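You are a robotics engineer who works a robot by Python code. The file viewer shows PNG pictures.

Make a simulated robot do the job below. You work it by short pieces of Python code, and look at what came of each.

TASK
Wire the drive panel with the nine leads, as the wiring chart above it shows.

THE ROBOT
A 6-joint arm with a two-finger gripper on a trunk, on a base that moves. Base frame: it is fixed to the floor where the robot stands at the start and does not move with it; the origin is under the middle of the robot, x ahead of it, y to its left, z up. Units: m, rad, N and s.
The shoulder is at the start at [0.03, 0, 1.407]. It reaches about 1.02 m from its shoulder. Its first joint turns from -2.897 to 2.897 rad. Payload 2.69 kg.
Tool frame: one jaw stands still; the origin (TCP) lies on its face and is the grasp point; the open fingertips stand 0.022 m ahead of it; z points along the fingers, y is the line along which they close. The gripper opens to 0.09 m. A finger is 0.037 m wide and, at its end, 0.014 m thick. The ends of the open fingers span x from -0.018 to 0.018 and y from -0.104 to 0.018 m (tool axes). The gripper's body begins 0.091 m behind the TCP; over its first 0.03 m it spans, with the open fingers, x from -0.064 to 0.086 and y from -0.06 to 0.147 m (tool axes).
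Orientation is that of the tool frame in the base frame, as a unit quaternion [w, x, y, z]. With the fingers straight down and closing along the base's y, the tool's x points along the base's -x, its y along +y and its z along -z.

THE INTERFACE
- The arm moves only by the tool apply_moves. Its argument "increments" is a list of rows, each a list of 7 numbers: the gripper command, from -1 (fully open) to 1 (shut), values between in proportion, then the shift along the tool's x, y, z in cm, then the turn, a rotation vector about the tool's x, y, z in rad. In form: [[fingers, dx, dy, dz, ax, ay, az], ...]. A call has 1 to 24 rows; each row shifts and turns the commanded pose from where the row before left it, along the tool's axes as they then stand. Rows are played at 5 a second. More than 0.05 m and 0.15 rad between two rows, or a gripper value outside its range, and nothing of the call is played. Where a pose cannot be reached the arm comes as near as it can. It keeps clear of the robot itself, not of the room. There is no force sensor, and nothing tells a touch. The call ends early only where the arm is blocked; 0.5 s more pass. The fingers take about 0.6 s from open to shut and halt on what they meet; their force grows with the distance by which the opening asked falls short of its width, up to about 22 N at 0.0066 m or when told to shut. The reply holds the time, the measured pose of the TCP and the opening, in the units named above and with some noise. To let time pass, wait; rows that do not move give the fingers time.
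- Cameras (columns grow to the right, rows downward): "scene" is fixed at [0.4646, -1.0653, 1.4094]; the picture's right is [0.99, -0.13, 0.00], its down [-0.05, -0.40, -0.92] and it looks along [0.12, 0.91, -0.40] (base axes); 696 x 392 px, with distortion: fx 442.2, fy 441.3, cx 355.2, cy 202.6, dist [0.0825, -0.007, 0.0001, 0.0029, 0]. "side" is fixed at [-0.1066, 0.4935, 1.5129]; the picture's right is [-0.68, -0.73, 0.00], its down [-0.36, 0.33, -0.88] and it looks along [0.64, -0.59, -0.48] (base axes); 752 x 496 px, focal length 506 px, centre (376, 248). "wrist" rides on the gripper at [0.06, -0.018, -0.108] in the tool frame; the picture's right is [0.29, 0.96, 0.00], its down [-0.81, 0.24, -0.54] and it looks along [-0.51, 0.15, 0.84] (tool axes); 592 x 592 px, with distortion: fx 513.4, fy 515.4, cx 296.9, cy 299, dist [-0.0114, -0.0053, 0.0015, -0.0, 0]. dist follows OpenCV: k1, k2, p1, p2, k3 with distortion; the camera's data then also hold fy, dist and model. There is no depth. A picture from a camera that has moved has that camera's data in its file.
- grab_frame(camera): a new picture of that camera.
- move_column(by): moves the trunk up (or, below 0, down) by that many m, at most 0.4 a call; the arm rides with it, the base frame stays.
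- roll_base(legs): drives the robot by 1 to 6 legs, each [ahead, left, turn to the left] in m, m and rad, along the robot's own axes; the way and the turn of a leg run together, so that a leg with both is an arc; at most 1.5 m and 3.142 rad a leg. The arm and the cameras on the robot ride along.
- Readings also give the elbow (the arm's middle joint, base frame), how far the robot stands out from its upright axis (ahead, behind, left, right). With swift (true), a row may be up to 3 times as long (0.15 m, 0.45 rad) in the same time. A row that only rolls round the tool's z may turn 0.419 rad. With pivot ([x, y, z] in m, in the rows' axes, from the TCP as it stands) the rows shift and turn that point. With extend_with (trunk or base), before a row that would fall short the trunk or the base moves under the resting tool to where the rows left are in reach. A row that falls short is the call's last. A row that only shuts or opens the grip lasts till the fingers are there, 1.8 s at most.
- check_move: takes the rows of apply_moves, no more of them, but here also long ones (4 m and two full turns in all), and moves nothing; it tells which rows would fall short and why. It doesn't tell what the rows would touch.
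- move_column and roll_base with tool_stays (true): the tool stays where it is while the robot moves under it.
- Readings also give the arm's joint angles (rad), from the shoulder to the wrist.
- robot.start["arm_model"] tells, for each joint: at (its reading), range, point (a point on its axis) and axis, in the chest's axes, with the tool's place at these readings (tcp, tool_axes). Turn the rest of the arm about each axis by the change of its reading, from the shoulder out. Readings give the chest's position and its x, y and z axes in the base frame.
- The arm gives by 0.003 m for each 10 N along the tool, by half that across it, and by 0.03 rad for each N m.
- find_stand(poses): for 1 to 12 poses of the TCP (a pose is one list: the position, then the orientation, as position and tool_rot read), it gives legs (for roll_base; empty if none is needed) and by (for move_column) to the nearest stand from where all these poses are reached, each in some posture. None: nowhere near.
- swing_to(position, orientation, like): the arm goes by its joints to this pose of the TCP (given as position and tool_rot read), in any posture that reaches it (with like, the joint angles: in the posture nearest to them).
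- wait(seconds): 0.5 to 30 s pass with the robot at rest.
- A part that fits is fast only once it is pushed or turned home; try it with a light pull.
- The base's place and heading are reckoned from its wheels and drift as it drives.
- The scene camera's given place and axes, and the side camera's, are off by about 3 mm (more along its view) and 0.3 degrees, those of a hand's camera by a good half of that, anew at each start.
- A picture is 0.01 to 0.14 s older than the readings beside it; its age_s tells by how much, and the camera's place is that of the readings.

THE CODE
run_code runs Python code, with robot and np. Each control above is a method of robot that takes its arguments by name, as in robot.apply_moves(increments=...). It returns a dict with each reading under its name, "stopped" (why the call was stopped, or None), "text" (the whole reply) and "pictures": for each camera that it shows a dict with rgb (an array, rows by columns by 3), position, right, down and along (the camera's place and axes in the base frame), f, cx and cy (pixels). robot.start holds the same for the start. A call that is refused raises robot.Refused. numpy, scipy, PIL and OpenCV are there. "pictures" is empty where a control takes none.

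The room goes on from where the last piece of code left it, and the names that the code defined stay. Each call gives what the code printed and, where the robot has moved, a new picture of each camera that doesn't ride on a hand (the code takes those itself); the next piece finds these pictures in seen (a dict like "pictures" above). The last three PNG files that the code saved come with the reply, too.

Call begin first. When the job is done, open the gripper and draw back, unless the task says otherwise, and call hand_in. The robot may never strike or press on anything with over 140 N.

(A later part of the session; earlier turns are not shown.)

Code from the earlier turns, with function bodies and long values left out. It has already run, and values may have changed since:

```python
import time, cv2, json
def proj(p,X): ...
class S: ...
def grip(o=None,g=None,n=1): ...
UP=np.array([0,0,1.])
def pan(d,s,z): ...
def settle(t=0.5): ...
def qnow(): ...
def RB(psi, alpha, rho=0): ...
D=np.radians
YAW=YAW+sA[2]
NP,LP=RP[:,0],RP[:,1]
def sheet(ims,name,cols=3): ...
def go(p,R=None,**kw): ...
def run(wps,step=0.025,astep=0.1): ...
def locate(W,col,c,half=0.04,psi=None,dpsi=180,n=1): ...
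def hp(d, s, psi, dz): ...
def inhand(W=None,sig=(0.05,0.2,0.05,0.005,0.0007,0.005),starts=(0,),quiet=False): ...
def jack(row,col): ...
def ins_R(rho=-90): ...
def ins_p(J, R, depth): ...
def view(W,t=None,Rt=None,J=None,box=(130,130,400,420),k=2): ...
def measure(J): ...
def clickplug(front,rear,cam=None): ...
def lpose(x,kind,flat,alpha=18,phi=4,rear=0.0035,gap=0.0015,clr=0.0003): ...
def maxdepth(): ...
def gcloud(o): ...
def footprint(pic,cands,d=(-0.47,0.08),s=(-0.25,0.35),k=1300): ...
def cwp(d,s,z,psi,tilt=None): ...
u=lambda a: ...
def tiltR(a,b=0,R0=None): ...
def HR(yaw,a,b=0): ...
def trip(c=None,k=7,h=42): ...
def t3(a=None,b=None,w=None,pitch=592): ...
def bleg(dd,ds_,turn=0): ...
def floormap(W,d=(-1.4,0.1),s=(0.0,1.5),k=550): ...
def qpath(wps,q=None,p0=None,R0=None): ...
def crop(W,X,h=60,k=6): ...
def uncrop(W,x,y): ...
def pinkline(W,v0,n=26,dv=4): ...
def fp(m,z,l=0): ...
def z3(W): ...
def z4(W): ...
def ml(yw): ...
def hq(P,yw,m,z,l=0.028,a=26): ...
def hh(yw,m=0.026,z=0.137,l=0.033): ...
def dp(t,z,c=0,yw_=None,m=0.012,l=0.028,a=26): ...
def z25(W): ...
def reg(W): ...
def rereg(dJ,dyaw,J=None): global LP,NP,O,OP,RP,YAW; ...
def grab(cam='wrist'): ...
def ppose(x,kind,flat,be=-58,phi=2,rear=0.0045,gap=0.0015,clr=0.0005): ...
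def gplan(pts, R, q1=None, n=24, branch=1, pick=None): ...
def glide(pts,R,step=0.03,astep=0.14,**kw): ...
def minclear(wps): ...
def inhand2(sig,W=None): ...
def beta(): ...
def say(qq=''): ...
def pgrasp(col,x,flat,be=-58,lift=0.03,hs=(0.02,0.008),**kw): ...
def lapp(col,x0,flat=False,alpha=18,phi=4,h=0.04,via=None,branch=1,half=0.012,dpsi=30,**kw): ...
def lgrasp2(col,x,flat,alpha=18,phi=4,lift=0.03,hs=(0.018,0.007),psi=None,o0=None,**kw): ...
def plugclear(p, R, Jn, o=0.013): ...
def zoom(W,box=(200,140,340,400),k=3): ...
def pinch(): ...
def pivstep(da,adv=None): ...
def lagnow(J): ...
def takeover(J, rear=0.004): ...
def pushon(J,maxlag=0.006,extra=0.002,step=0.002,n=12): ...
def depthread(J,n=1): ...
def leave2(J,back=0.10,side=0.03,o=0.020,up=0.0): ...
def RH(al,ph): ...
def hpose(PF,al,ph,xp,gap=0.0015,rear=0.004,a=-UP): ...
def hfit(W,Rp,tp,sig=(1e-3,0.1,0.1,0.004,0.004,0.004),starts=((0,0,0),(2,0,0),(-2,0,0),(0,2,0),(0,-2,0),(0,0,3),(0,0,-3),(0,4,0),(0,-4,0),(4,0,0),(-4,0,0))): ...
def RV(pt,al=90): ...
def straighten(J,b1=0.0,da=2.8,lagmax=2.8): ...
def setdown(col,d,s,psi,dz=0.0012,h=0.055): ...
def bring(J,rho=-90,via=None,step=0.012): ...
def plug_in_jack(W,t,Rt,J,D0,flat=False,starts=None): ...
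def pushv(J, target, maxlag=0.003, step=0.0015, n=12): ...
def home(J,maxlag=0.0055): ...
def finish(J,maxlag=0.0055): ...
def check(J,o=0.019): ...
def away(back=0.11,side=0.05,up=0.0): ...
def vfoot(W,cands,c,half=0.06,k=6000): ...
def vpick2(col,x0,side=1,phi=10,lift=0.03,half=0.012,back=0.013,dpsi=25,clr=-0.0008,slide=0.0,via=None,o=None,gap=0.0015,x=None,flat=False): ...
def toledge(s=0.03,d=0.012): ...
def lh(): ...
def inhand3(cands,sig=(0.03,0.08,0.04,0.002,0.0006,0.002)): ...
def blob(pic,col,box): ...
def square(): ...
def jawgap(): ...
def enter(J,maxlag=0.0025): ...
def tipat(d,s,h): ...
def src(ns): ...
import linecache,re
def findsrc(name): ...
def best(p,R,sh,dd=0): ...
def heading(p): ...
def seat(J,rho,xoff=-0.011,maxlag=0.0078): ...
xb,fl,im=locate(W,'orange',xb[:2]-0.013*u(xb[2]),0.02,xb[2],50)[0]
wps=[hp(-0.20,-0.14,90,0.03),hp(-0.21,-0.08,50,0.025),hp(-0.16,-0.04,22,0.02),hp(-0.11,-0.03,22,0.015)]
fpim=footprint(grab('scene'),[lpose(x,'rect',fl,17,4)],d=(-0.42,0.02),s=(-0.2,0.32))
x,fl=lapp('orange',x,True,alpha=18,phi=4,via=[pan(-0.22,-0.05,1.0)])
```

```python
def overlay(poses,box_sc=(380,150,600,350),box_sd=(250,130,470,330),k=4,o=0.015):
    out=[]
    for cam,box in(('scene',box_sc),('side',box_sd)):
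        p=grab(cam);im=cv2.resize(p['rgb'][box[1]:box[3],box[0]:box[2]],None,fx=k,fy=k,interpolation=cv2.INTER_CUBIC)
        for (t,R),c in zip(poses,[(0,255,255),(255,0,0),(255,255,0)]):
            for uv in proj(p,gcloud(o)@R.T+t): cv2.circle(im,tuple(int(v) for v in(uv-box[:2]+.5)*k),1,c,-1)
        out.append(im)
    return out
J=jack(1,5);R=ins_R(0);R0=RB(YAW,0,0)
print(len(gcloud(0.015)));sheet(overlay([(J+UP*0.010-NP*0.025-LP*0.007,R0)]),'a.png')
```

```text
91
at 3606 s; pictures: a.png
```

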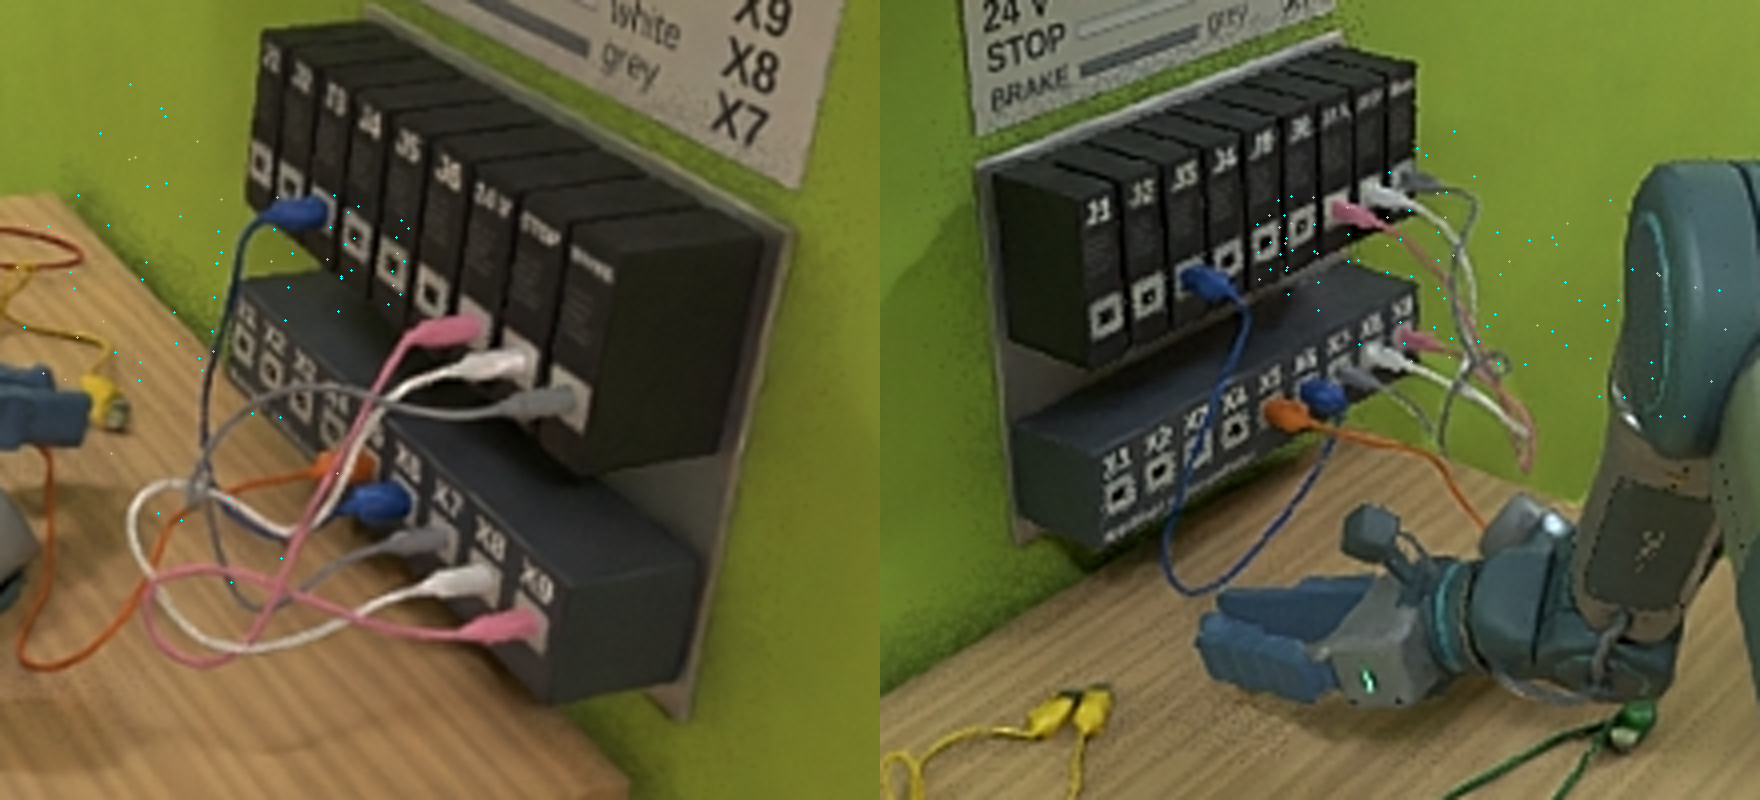

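```python
bring(J,0,via=lambda R:[(pan(-0.17,-0.02,0.92),R),(pan(-0.17,0.02,1.03),R),(pan(-0.13,0.12,1.06),R),(ins_p(J,R,-0.05)+UP*0.015,R)])
```

```text
Traceback (most recent call last):
  File "code416", line 1, in <module>
    bring(J,0,via=lambda R:[(pan(-0.17,-0.02,0.92),R),(pan(-0.17,0.02,1.03),R),(pan(-0.13,0.12,1.06),R),(ins_p(J,R,-0.05)+UP*0.015,R)])
    ~~~~~^^^^^^^^^^^^^^^^^^^^^^^^^^^^^^^^^^^^^^^^^^^^^^^^^^^^^^^^^^^^^^^^^^^^^^^^^^^^^^^^^^^^^^^^^^^^^^^^^^^^^^^^^^^^^^^^^^^^^^^^^^^^^^
  File "code347", line 6, in bring
    im=inhand(sig=(0.05,0.05,0.03,0.001,0.0005,0.0007));print('maxdepth %.1f'%(maxdepth()*1000),'q',qnow().round(2));e=measure(J)
  File "code44", line 7, in inhand
    res.append(fit_free(W,S.kind,Q@S.Rh,piv+Q@(S.th-piv),CAMR,CAMt,sig=sig,mask=gmask(W['opening'])))
               ~~~~~~~~^^^^^^^^^^^^^^^^^^^^^^^^^^^^^^^^^^^^^^^^^^^^^^^^^^^^^^^^^^^^^^^^^^^^^^^^^^^^^
  File "code43", line 56, in fit_free
    return un(x)[5],un(x)[6],(n,round(n/max(S.nsamp,1),2)),overlay(*un(x),k=2,half=105,E=E)
                                                           ~~~~~~~^^^^^^^^^^^^^^^^^^^^^^^^^
TypeError: overlay() got multiple values for argument 'k'
at 3615 s; pictures: scene, side
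```

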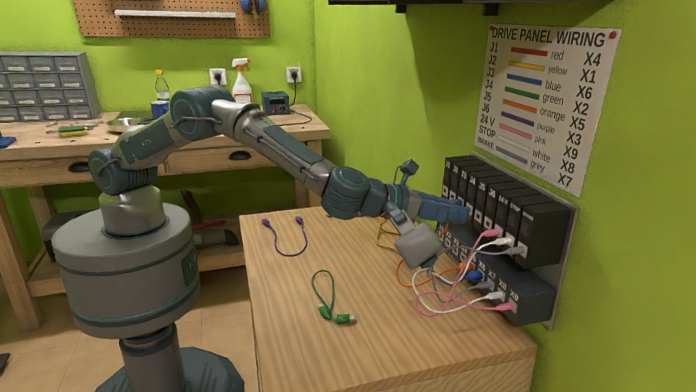

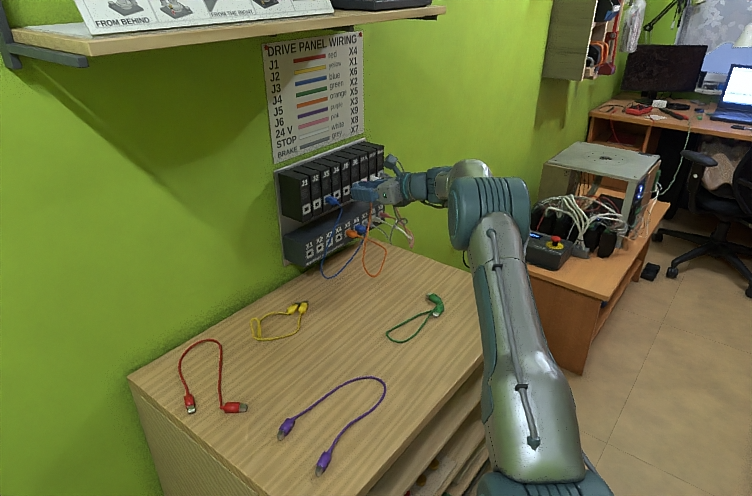

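```python
govl=overlay
def findall(name):
    out=[]
    for k in sorted([k for k in linecache.cache if k.startswith('code')],key=lambda k:int(re.sub(r'\D','',k) or 0)):
        L=linecache.cache[k][2]
        for i,l in enumerate(L):
            if l.startswith('def %s('%name):
                j=i+1
                while j<len(L) and (L[j].startswith(' ') or not L[j].strip()): j+=1
                out.append((k,''.join(L[i:j])))
    return out
al=findall('overlay');print([(k,s_.splitlines()[0]) for k,s_ in al]);exec(al[-2][1])
im=inhand(sig=(0.05,0.05,0.03,0.001,0.0005,0.0007));print('maxdepth %.1f'%(maxdepth()*1000),'q',qnow().round(2));e=measure(J)
sheet([im,S.W['rgb'],view(S.W,S.t,S.Rt,J)],'a.png')
```

```text
[('code21', 'def overlay(p,kind,M,Rc,tc,R,t,k=4,half=75,E=None):'), ('code43', 'def overlay(p,kind,M,Rc,tc,R,t,k=4,half=75,E=None):'), ('code415', 'def overlay(poses,box_sc=(380,150,600,350),box_sd=(250,130,470,330),k=4,o=0.015):')]
in hand (58, 0.85) [-9.7 -7.9 27. ] alpha 17.1 side -1.6 roll 4.1 open 0.0138
maxdepth 9.7 q [0.7  0.97 0.   0.97 1.53 0.8  1.29]
tip (in,left,up) mm [-19.8    0.65  -0.8 ] axis yaw 0.3 pitch 0.6 n 112 read [-21.2  -0.2   0.2]
at 3616 s; pictures: scene, side, a.png
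```

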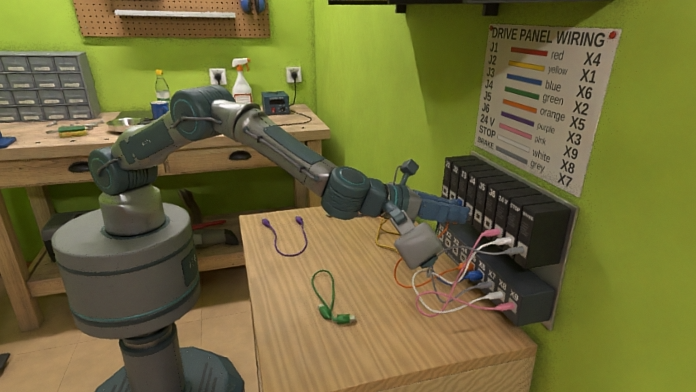

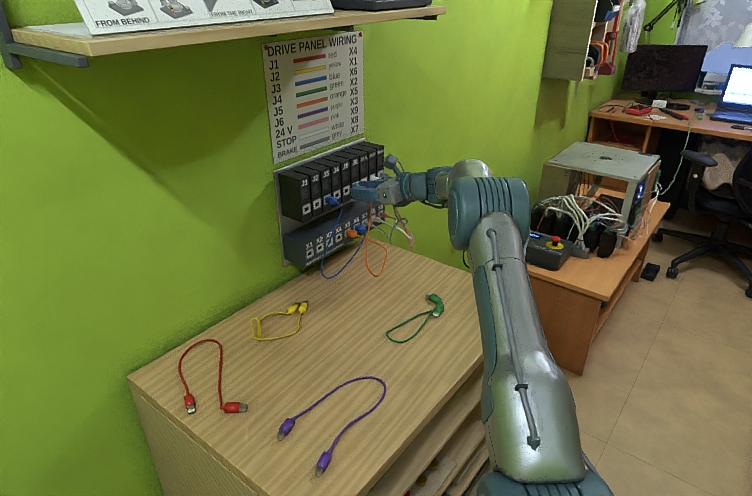

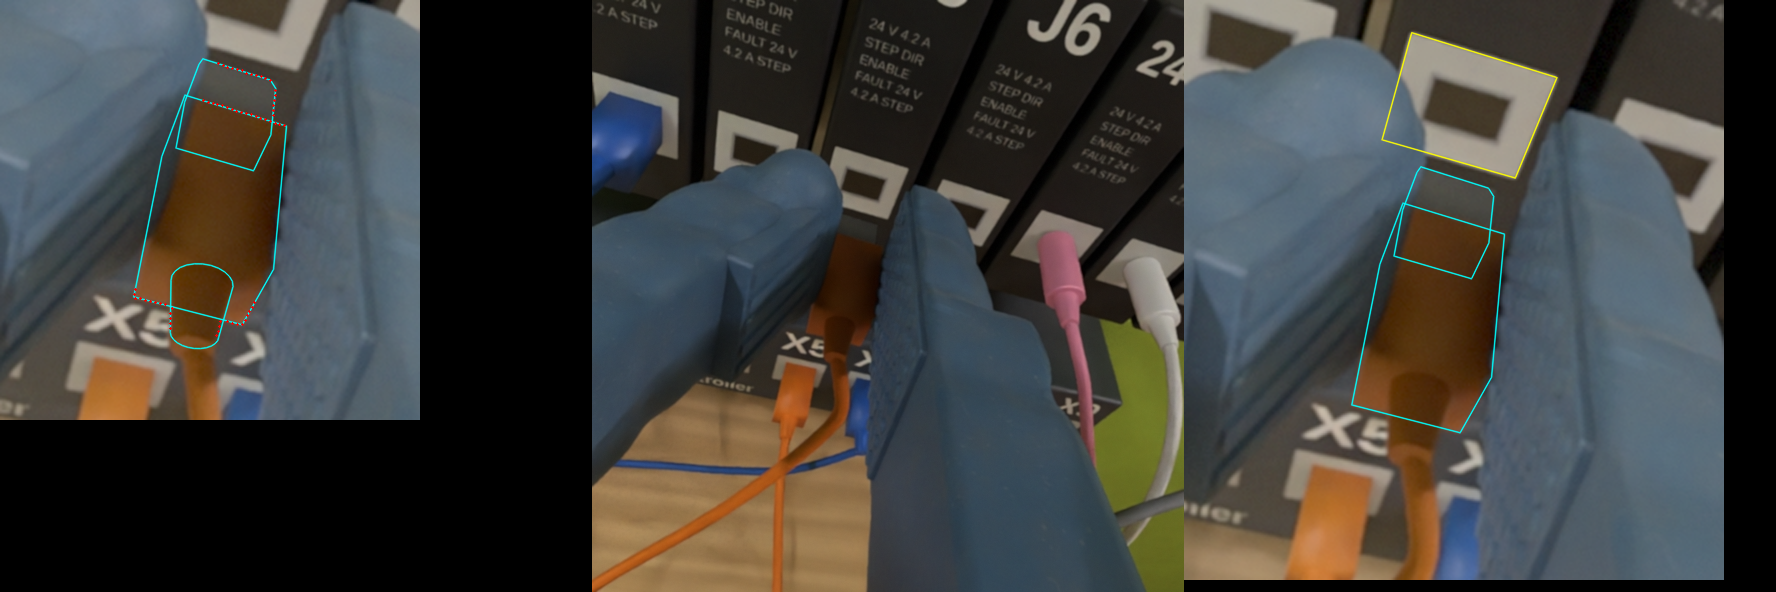

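```python
seat(J,0,xoff=-0.010)
```

```text
tip (in,left,up) mm [-4.86  1.27  0.4 ] axis yaw 0.3 pitch 0.6 n 94 read [-6.3  0.4  0.7]
tip (in,left,up) mm [-2.69 -0.65  0.54] axis yaw 0.3 pitch 0.6 n 101 read [-3.9 -2.5  1.7]
tip (in,left,up) mm [-3.28  0.24 -0.35] axis yaw 0.3 pitch 0.6 n 100 read [-3.5 -1.3 -0. ]
tip (in,left,up) mm [-3.28  0.22 -0.29] axis yaw 0.3 pitch 0.6 n 102 read [-3.5 -1.3 -0. ]
-1.8(-0.4 -0.1) lag -1.1 | -0.9(0.2 -0.0) lag -0.6 | 0.9(0.5 0.1) lag -0.5 | 1.5(0.1 0.3) lag 0.6 | 2.7(0.4 -0.0) lag 0.9 | 3.4(0.1 0.0) lag 1.8 | 5.7(0.2 0.0) lag 1.2 | 6.9(0.2 0.0) lag 1.6 | 7.3(0.1 0.1) lag 2.7 open 0.0135
target 7.5 jaw gap 2.4
tip (in,left,up) mm [ 6.62 -0.79 -0.64] axis yaw 0.1 pitch -0.3 n 99 read [ 6.  -1.6 -0. ]
plug in jack (93, 0.79) depth 7.3 yaw -2.2 pitch 0.4 in tool [-9.6 -8.9 25.9] beta 0.6 side 2.2
opening 0.0142 pinch x -9.8 shift 0.4
tip (in,left,up) mm [ 7.61 -0.85  0.02] axis yaw 0.2 pitch -0.0 n 109 read [ 7.2 -2.  -0.2]
7.6(-0.9 0.0) lag 1.7 | 8.1(-0.9 -0.0) lag 2.9 | 8.9(-0.9 -0.0) lag 4.2 | 11.1(-0.8 -0.0) lag 4.0 | 13.2(-0.7 -0.0) lag 3.7 | 13.2(-0.8 -0.0) lag 5.6 | 13.4(-0.7 0.0) lag 7.3 | 13.5(-0.5 0.0) lag 9.0 open 0.0136
jaw 3.1
plug in jack (32, 0.64) depth 12.0 yaw 0.4 pitch -1.0 in tool [-9.6 -7.6 24.5] beta -0.4 side 0.1
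plug in jack (86, 0.8) depth 12.7 yaw 0.1 pitch 0.0 in tool [-8.7 -8.8 27.1] beta 0.3 side 0.1
at 3648 s; pictures: scene, side, a.png
```

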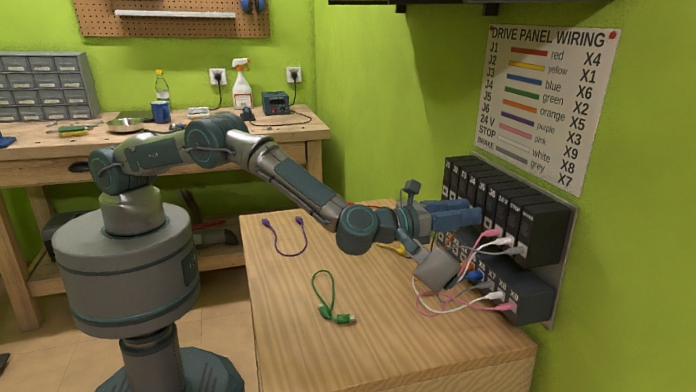

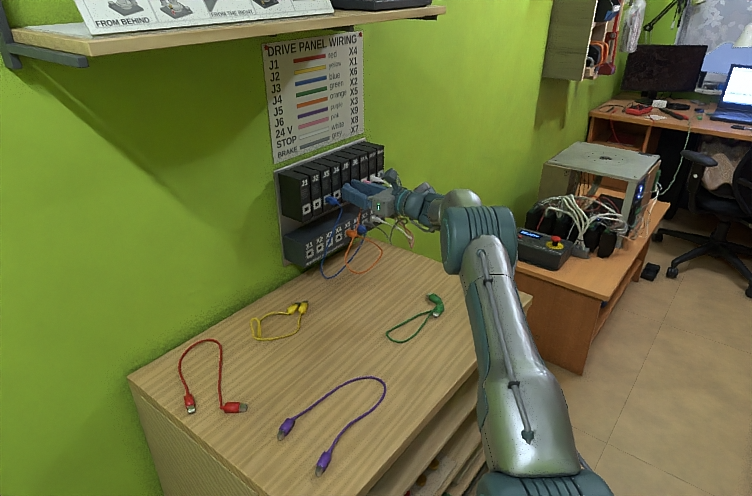

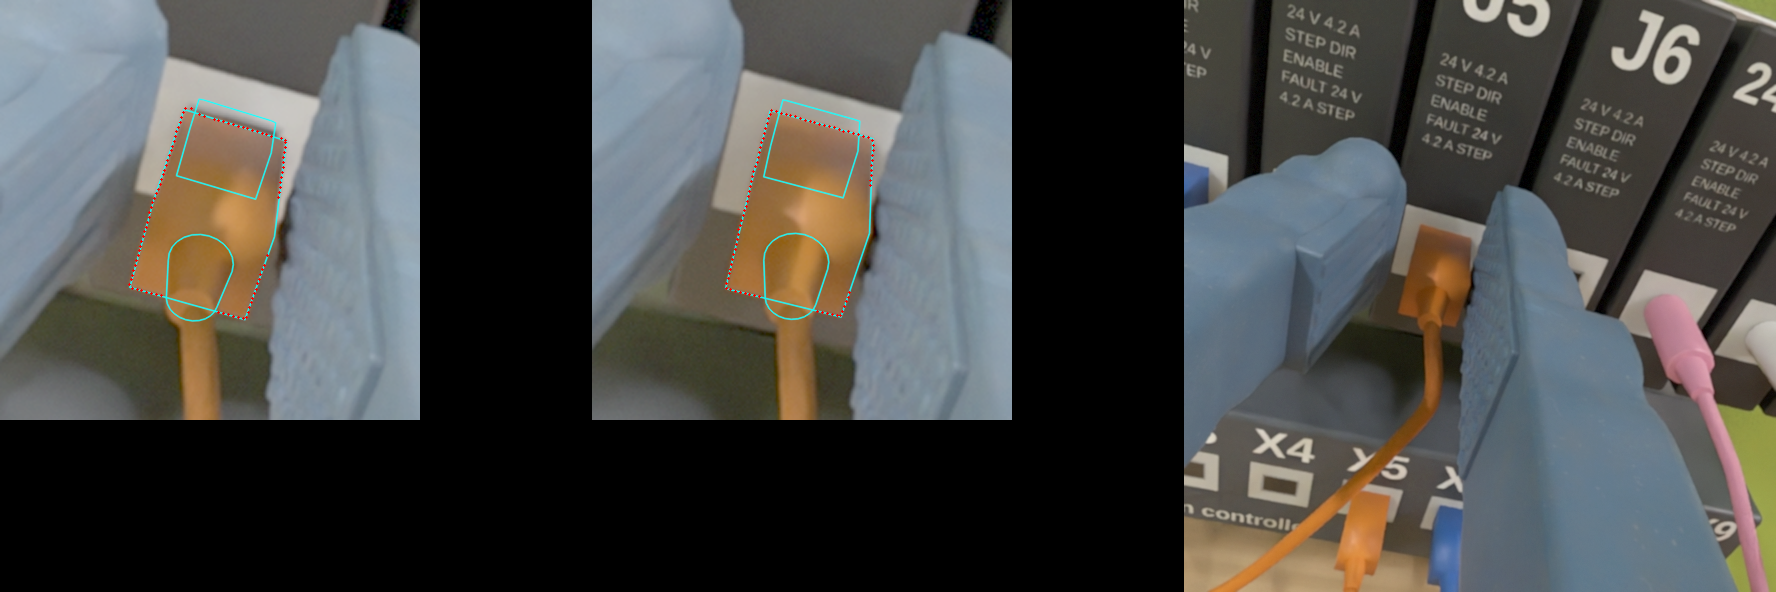

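```python
away(0.14,0.035,0.01);grip(0.06);go(pan(-0.20,0.05,1.06),RB(YAW+D(5),D(10),0),step=0.025);settle();A=grab()
glide([pan(-0.24,-0.15,1.05),pan(-0.19,-0.38,0.96)],RB(D(100),D(88),0)); settle(); W=grab(); print(qnow().round(2))
sheet([cv2.resize(A['rgb'],None,fx=1.5,fy=1.5),cv2.resize(W['rgb'],None,fx=1.5,fy=1.5)],'a.png')
```

```text
[-0.1   0.46  0.    1.64  0.04  1.04  1.49]
at 3663 s; pictures: scene, side, a.png
```

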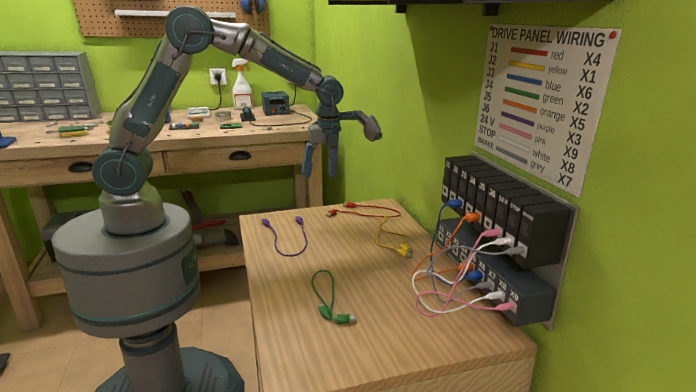

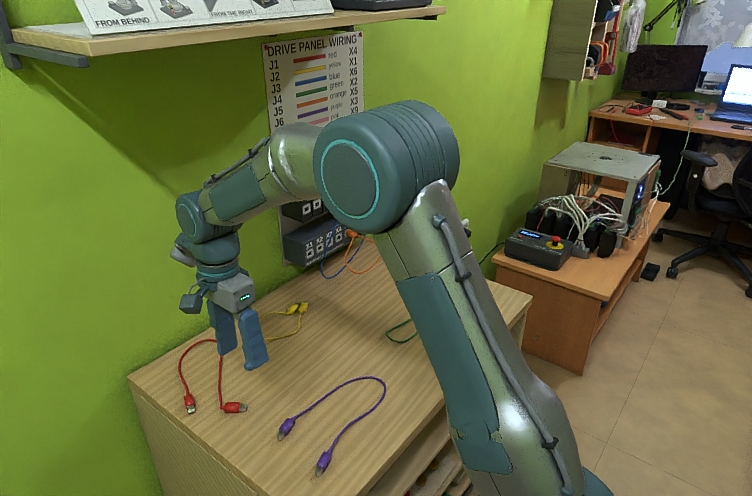

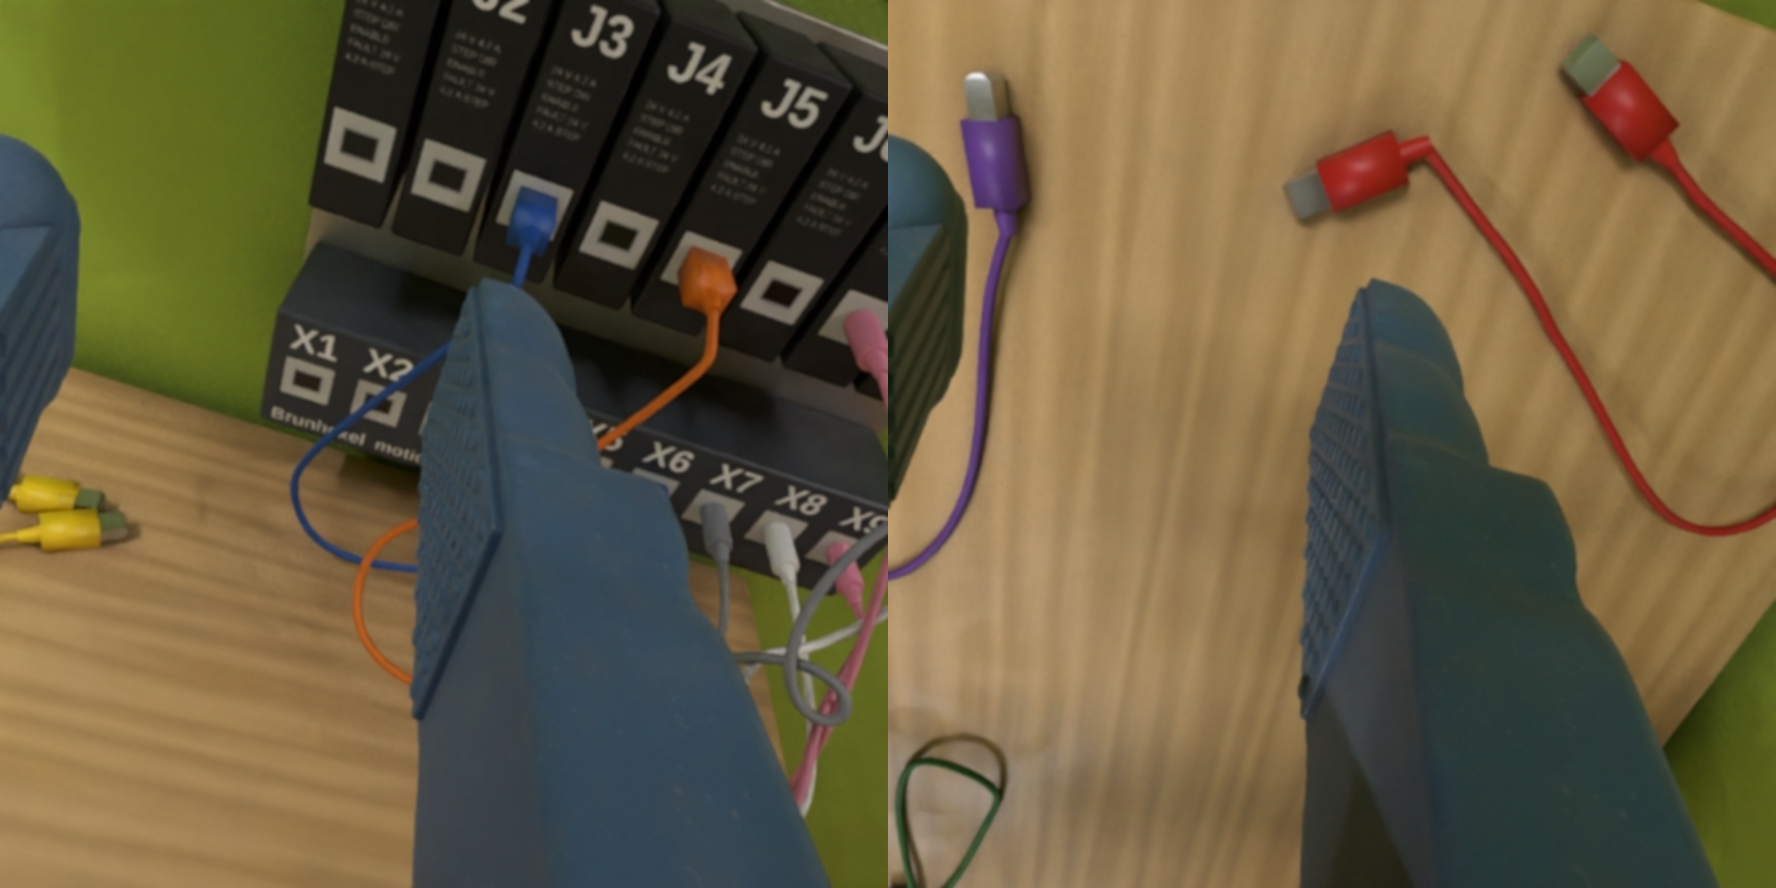

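```python
xa=clickplug(((1605-888)/1.5,80/1.5),((1655-888)/1.5,140/1.5),W);xb=clickplug(((1328-888)/1.5,188/1.5),((1398-888)/1.5,157/1.5),W)
xa,fa,ia=locate(W,'red',xa[:2]-0.013*u(xa[2]),0.008,xa[2],20)[0];xb,fb,ib=locate(W,'red',xb[:2]-0.013*u(xb[2]),0.008,xb[2],20)[0]
vpick2('red',xa,side=1,phi=9,back=0.008,clr=0.0003,half=0.008,dpsi=15)
wps=[cwp(-0.11,-0.40,0.93,140,0),cwp(-0.14,-0.33,1.04,110,8),cwp(-0.19,-0.25,1.12,80,20),cwp(-0.19,-0.15,1.06,50,12),cwp(-0.17,-0.07,0.93,30,0),hp(-0.13,-0.03,20,0.03)];qpath(wps);print(minclear(wps))
```

```text
[-0.114 -0.438] 164.0
[-0.187 -0.383] -130.0
red score 1.01 ds [-0.1147 -0.4373] psi 164.7 flat [(64, 0.55), (74, 0.61)]
red score 0.87 ds [-0.1878 -0.3832] psi -132.1 flat [(63, 0.57), (103, 0.89)]
red score 0.79 ds [-0.1151 -0.4373] psi 164.7 flat [(60, 0.39), (98, 0.62)]
descend [-1.3 -0.3 -0.6]
opening 0.014 0.014 q [-0.16  0.74  0.    1.48  0.18  0.88  0.33]
True [-0.11 -0.4   0.93] [-0.1   0.61  0.    1.48  0.14  0.94  0.73] elbow [-0.48 -0.4   1.32] wrist [-0.14 -0.38  1.17]
True [-0.14 -0.33  1.04] [-0.01  0.37  0.    1.58  0.08  0.9   1.19] elbow [-0.57 -0.39  1.37] wrist [-0.21 -0.33  1.27]
True [-0.19 -0.25  1.12] [ 0.12  0.14  0.    1.73 -0.    0.76  1.64] elbow [-0.65 -0.39  1.4 ] wrist [-0.3  -0.28  1.33]
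True [-0.19 -0.15  1.06] [ 0.25  0.34  0.    1.59 -0.09  0.86  2.08] elbow [-0.59 -0.35  1.38] wrist [-0.26 -0.2   1.28]
True [-0.17 -0.07  0.93] [ 0.33  0.7   0.    1.32 -0.12  1.    2.35] elbow [-0.49 -0.28  1.29] wrist [-0.18 -0.11  1.17]
True [-0.137 -0.021  0.852] [ 0.36  0.93  0.    1.09 -0.14  1.02  2.5 ] elbow [-0.45 -0.24  1.22] wrist [-0.14 -0.06  1.09]
(np.float64(0.03), 'table')
at 3678 s; pictures: scene, side, a.png
```

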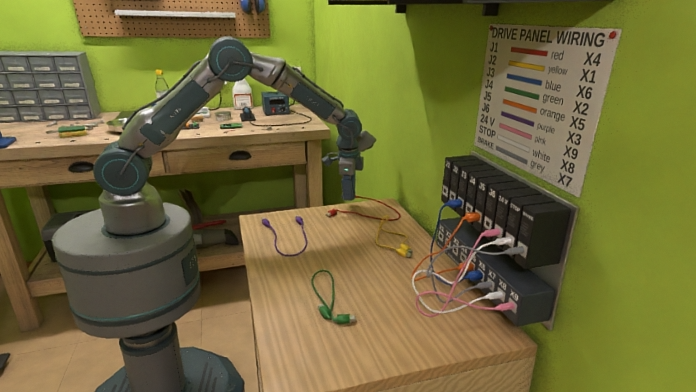

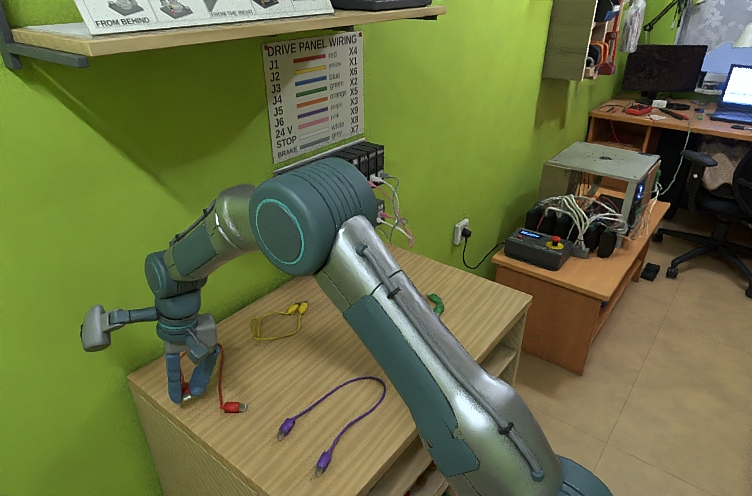

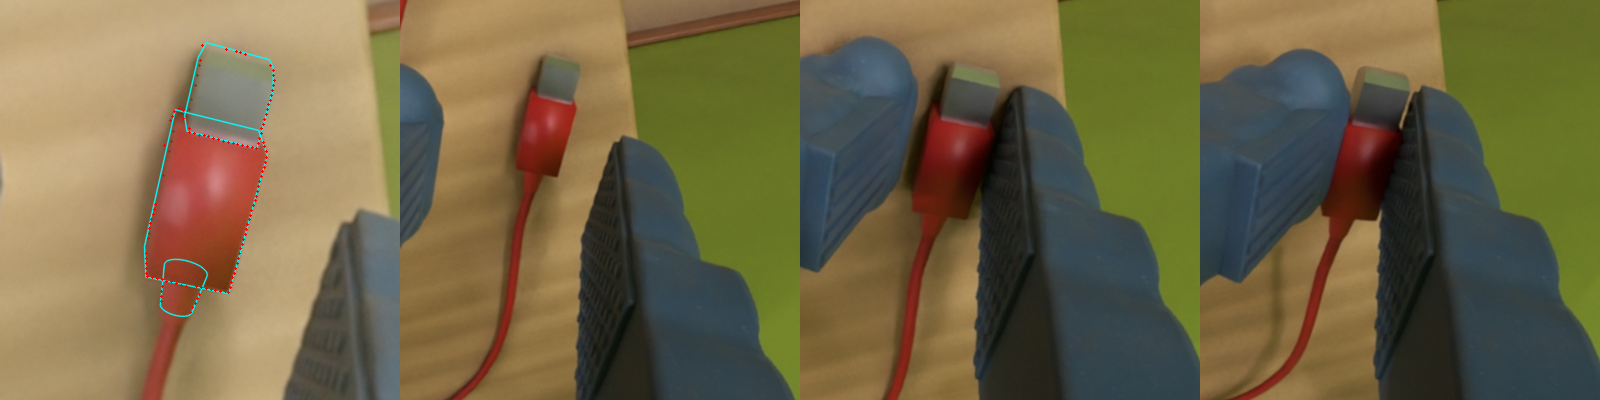

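```python
wps[-1]=hp(-0.13,-0.045,20,0.03);run(wps,step=0.012,astep=0.08);settle();print(S.last['opening'])
x,fl=setdown('red',-0.105,-0.035,22)
fpim=footprint(grab('scene'),[lpose(x,'rect',fl,17,4)],d=(-0.42,0.02),s=(-0.45,0.25))
sheet([fpim,S.W['rgb']],'a.png',cols=2)
```

```text
0.014
red score 0.67 ds [-0.1006 -0.0317] psi -14.8 flat [(100, 0.63), (136, 0.83)]
at 3700 s; pictures: scene, side, a.png
```

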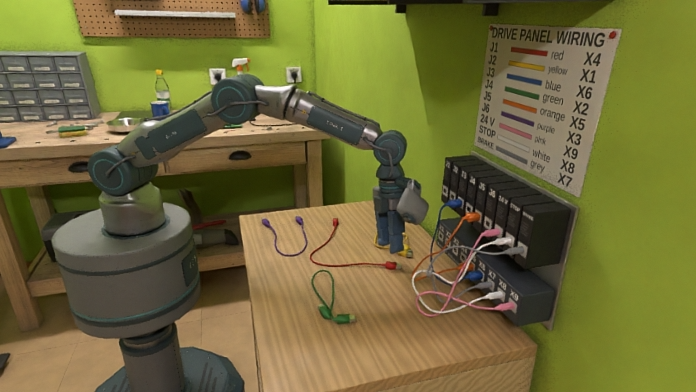

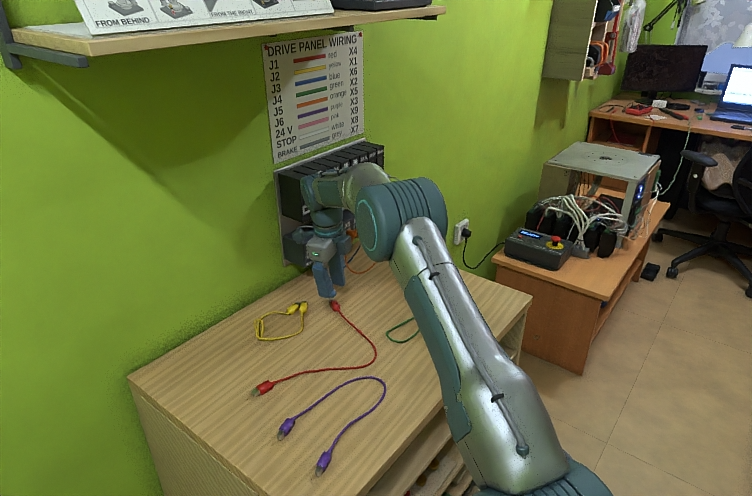

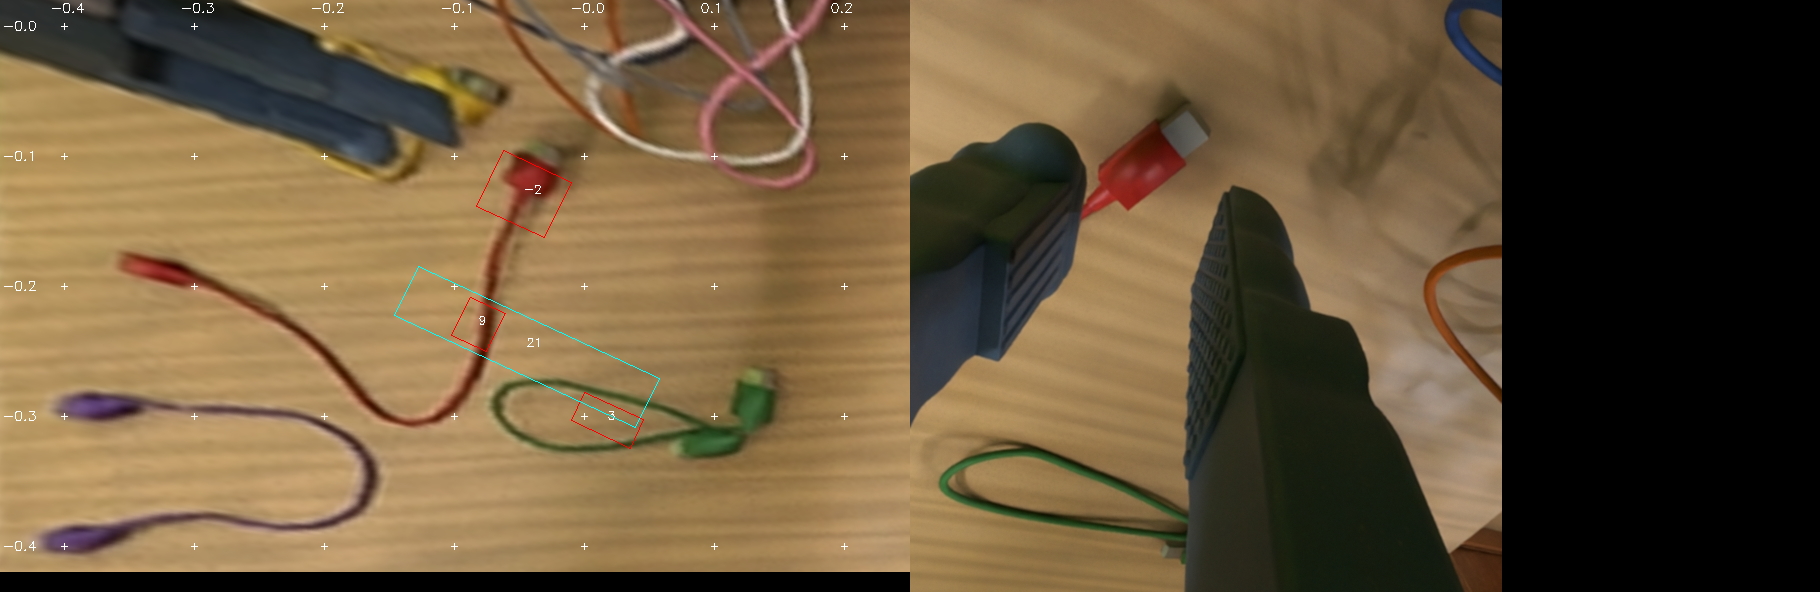

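```python
x,fl=lapp('red',x,True,alpha=19,phi=4,via=[pan(-0.22,-0.05,1.0)])
sheet([S.im,S.W['rgb']],'b.png')
lgrasp2('red',x,True,19,4,lift=0.03,hs=(0.018,0.007),rear=0.004,psi=x[2]+D(8),gap=0.001);square();
```

```text
Traceback (most recent call last):
  File "code422", line 1, in <module>
    x,fl=lapp('red',x,True,alpha=19,phi=4,via=[pan(-0.22,-0.05,1.0)])
         ~~~~^^^^^^^^^^^^^^^^^^^^^^^^^^^^^^^^^^^^^^^^^^^^^^^^^^^^^^^^
  File "code281", line 7, in lapp
    glide((via or [])+[hi],Rg,branch=branch);go(pa,step=0.02);settle();W=grab()
    ~~~~~^^^^^^^^^^^^^^^^^^^^^^^^^^^^^^^^^^^
  File "code264", line 16, in glide
    ok,wps,q=gplan(pts,R,**kw)
             ~~~~~^^^^^^^^^^^^
  File "code264", line 6, in gplan
    if not c: raise Fail('no posture %s'%allik(pts[-1],R))
              ^^^^^^^^^^^^^^^^^^^^^^^^^^^^^^^^^^^^^^^^^^^^
Fail: no posture [array([ 0.4351,  0.4747,  0.    ,  2.1316, -0.2164, -0.7148, -3.0979]), array([0.4351, 0.4747, 0.    , 2.1316, 2.9252, 0.7148, 0.0437])]
at 3702 s; pictures: scene, side
```

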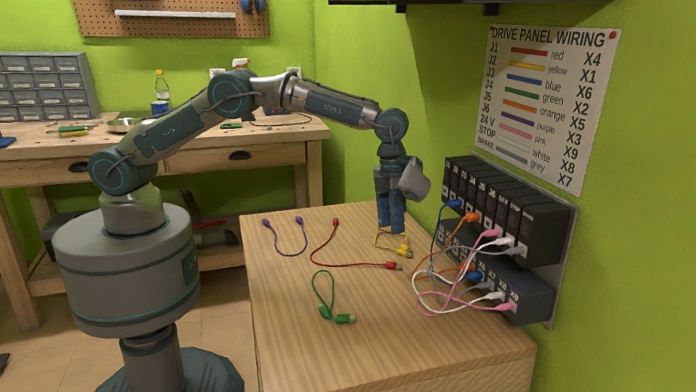

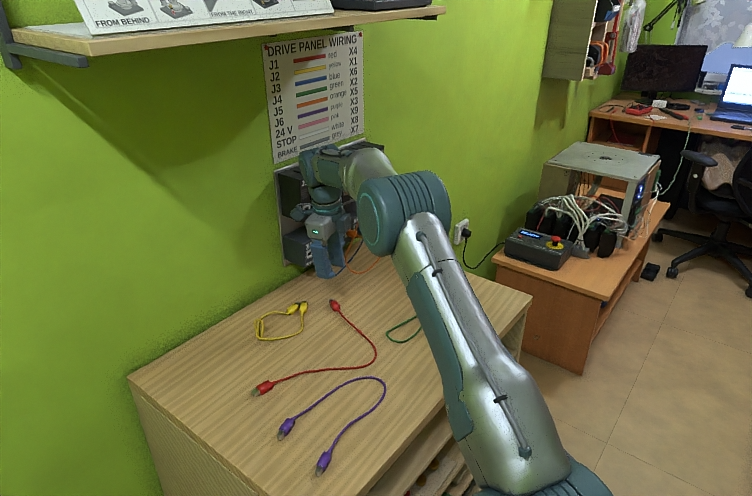

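```python
x,fl=lapp('red',np.r_[x[:2],D(-3)],True,alpha=19,phi=4,via=[pan(-0.22,-0.05,1.0)])
sheet([S.im,S.W['rgb']],'b.png')
lgrasp2('red',x,True,19,4,lift=0.03,hs=(0.018,0.007),rear=0.004,psi=D(-3),gap=0.001);square();
```

```text
red score 0.79 ds [-0.1018 -0.0313] psi -14.5 flat [(35, 0.3), (102, 0.79)]
clearances [13. 25.  9. 10.]
 h 0.018 (116, 0.77) moved 0.7 psi -14.6
 h 0.007 (123, 0.8) moved 0.6 psi -14.5
 refit (123, 0.8) need [ 1.6  0.4 -7.1] psi -14.5
 refit (132, 0.83) need [-0.4  0.7  0.6] psi -14.4
expected [-9.4 -7.  25.3] alpha 19.2
opening 0.0142 0.0142 q [0.5  0.82 0.   1.88 2.6  0.84 0.16]
in hand (70, 0.97) [-8.7 -7.8 24.6] alpha 18.3 side -1.2 roll 4.9 open 0.0142
maxdepth 7.1
in hand (65, 0.87) [-8.6 -7.8 24.3] alpha 17.8 side -0.9 roll 2.5 open 0.0142
at 3718 s; pictures: scene, side, b.png, a.png
```

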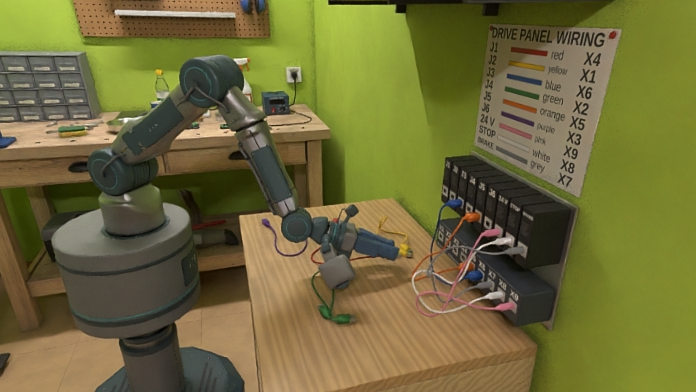

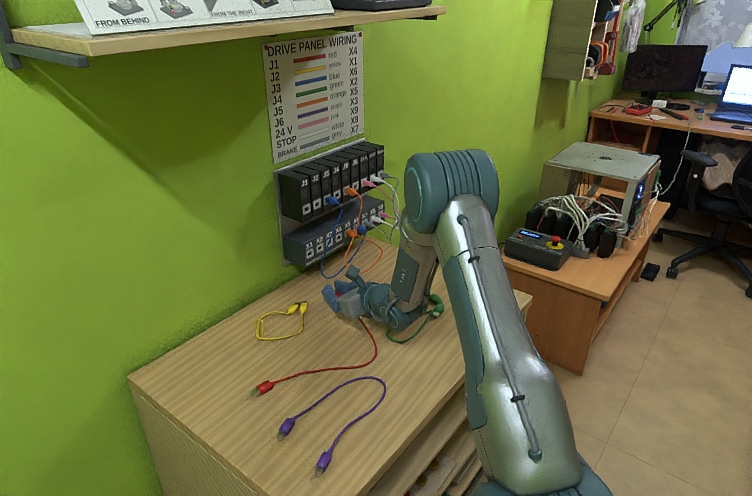

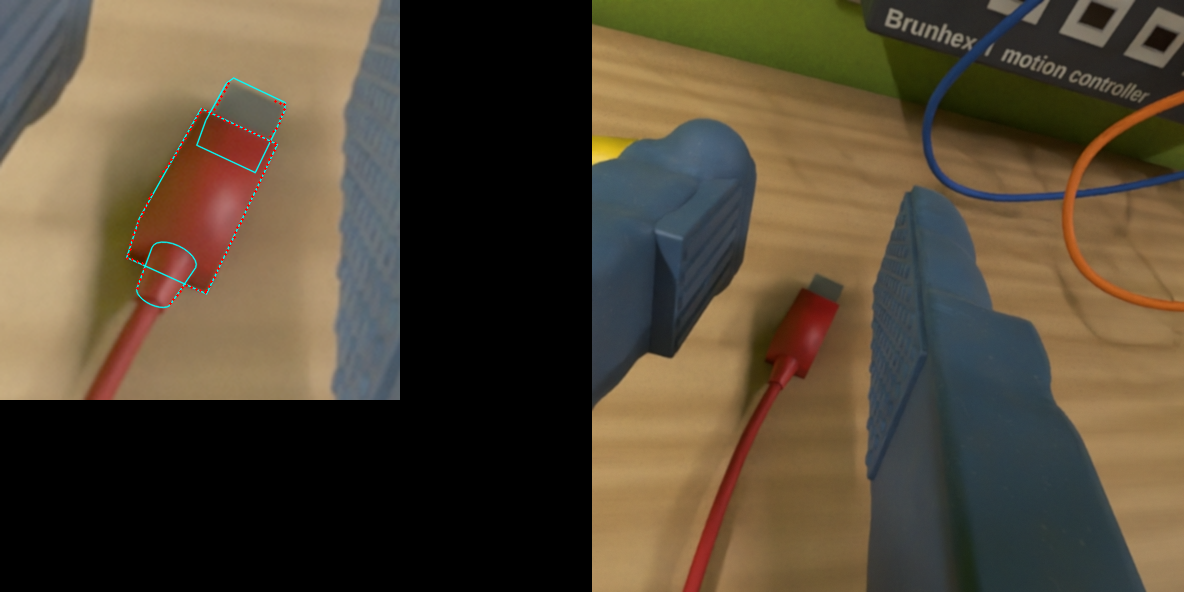

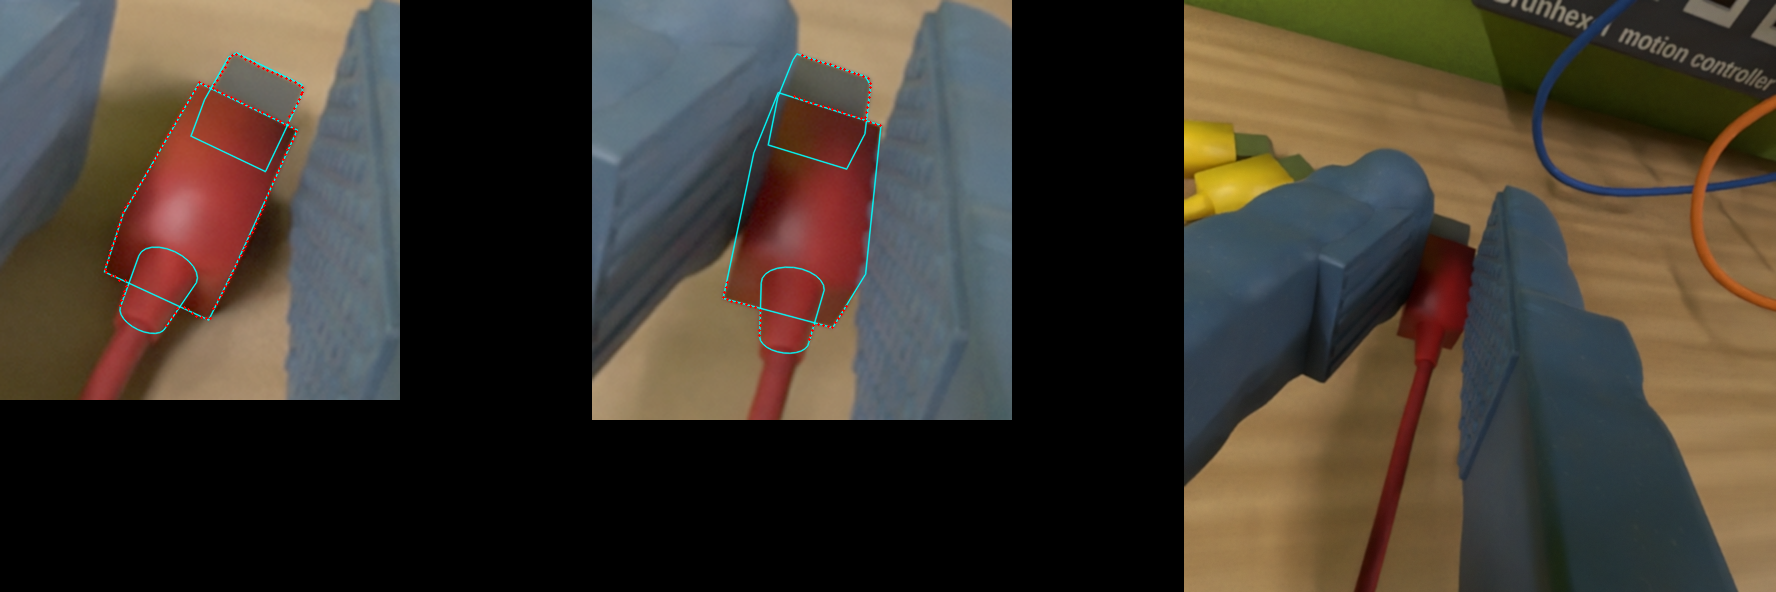

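```python
sd=grab('side');z1=cv2.resize(sd['rgb'][365:445,235:315],None,fx=8,fy=8,interpolation=cv2.INTER_CUBIC)
J=jack(1,1)
bring(J,0,via=lambda R:[(pan(-0.14,-0.05,0.92),R),(pan(-0.13,-0.03,1.02),R),(ins_p(J,R,-0.05)+UP*0.005,R)])
sd=grab('side');sheet([z1,cv2.resize(sd['rgb'][365:445,235:315],None,fx=8,fy=8,interpolation=cv2.INTER_CUBIC)],'b.png')
```

```text
in hand (67, 0.93) [-8.5 -7.7 24.4] alpha 18.4 side -0.9 roll 5.3 open 0.0142
maxdepth 6.8 q [0.55 0.7  0.   1.48 1.85 0.68 0.92]
tip (in,left,up) mm [-18.73   1.43  -1.22] axis yaw -0.1 pitch 0.2 n 123 read [-19.1  -1.2   0.6]
at 3725 s; pictures: scene, side, a.png, b.png
```

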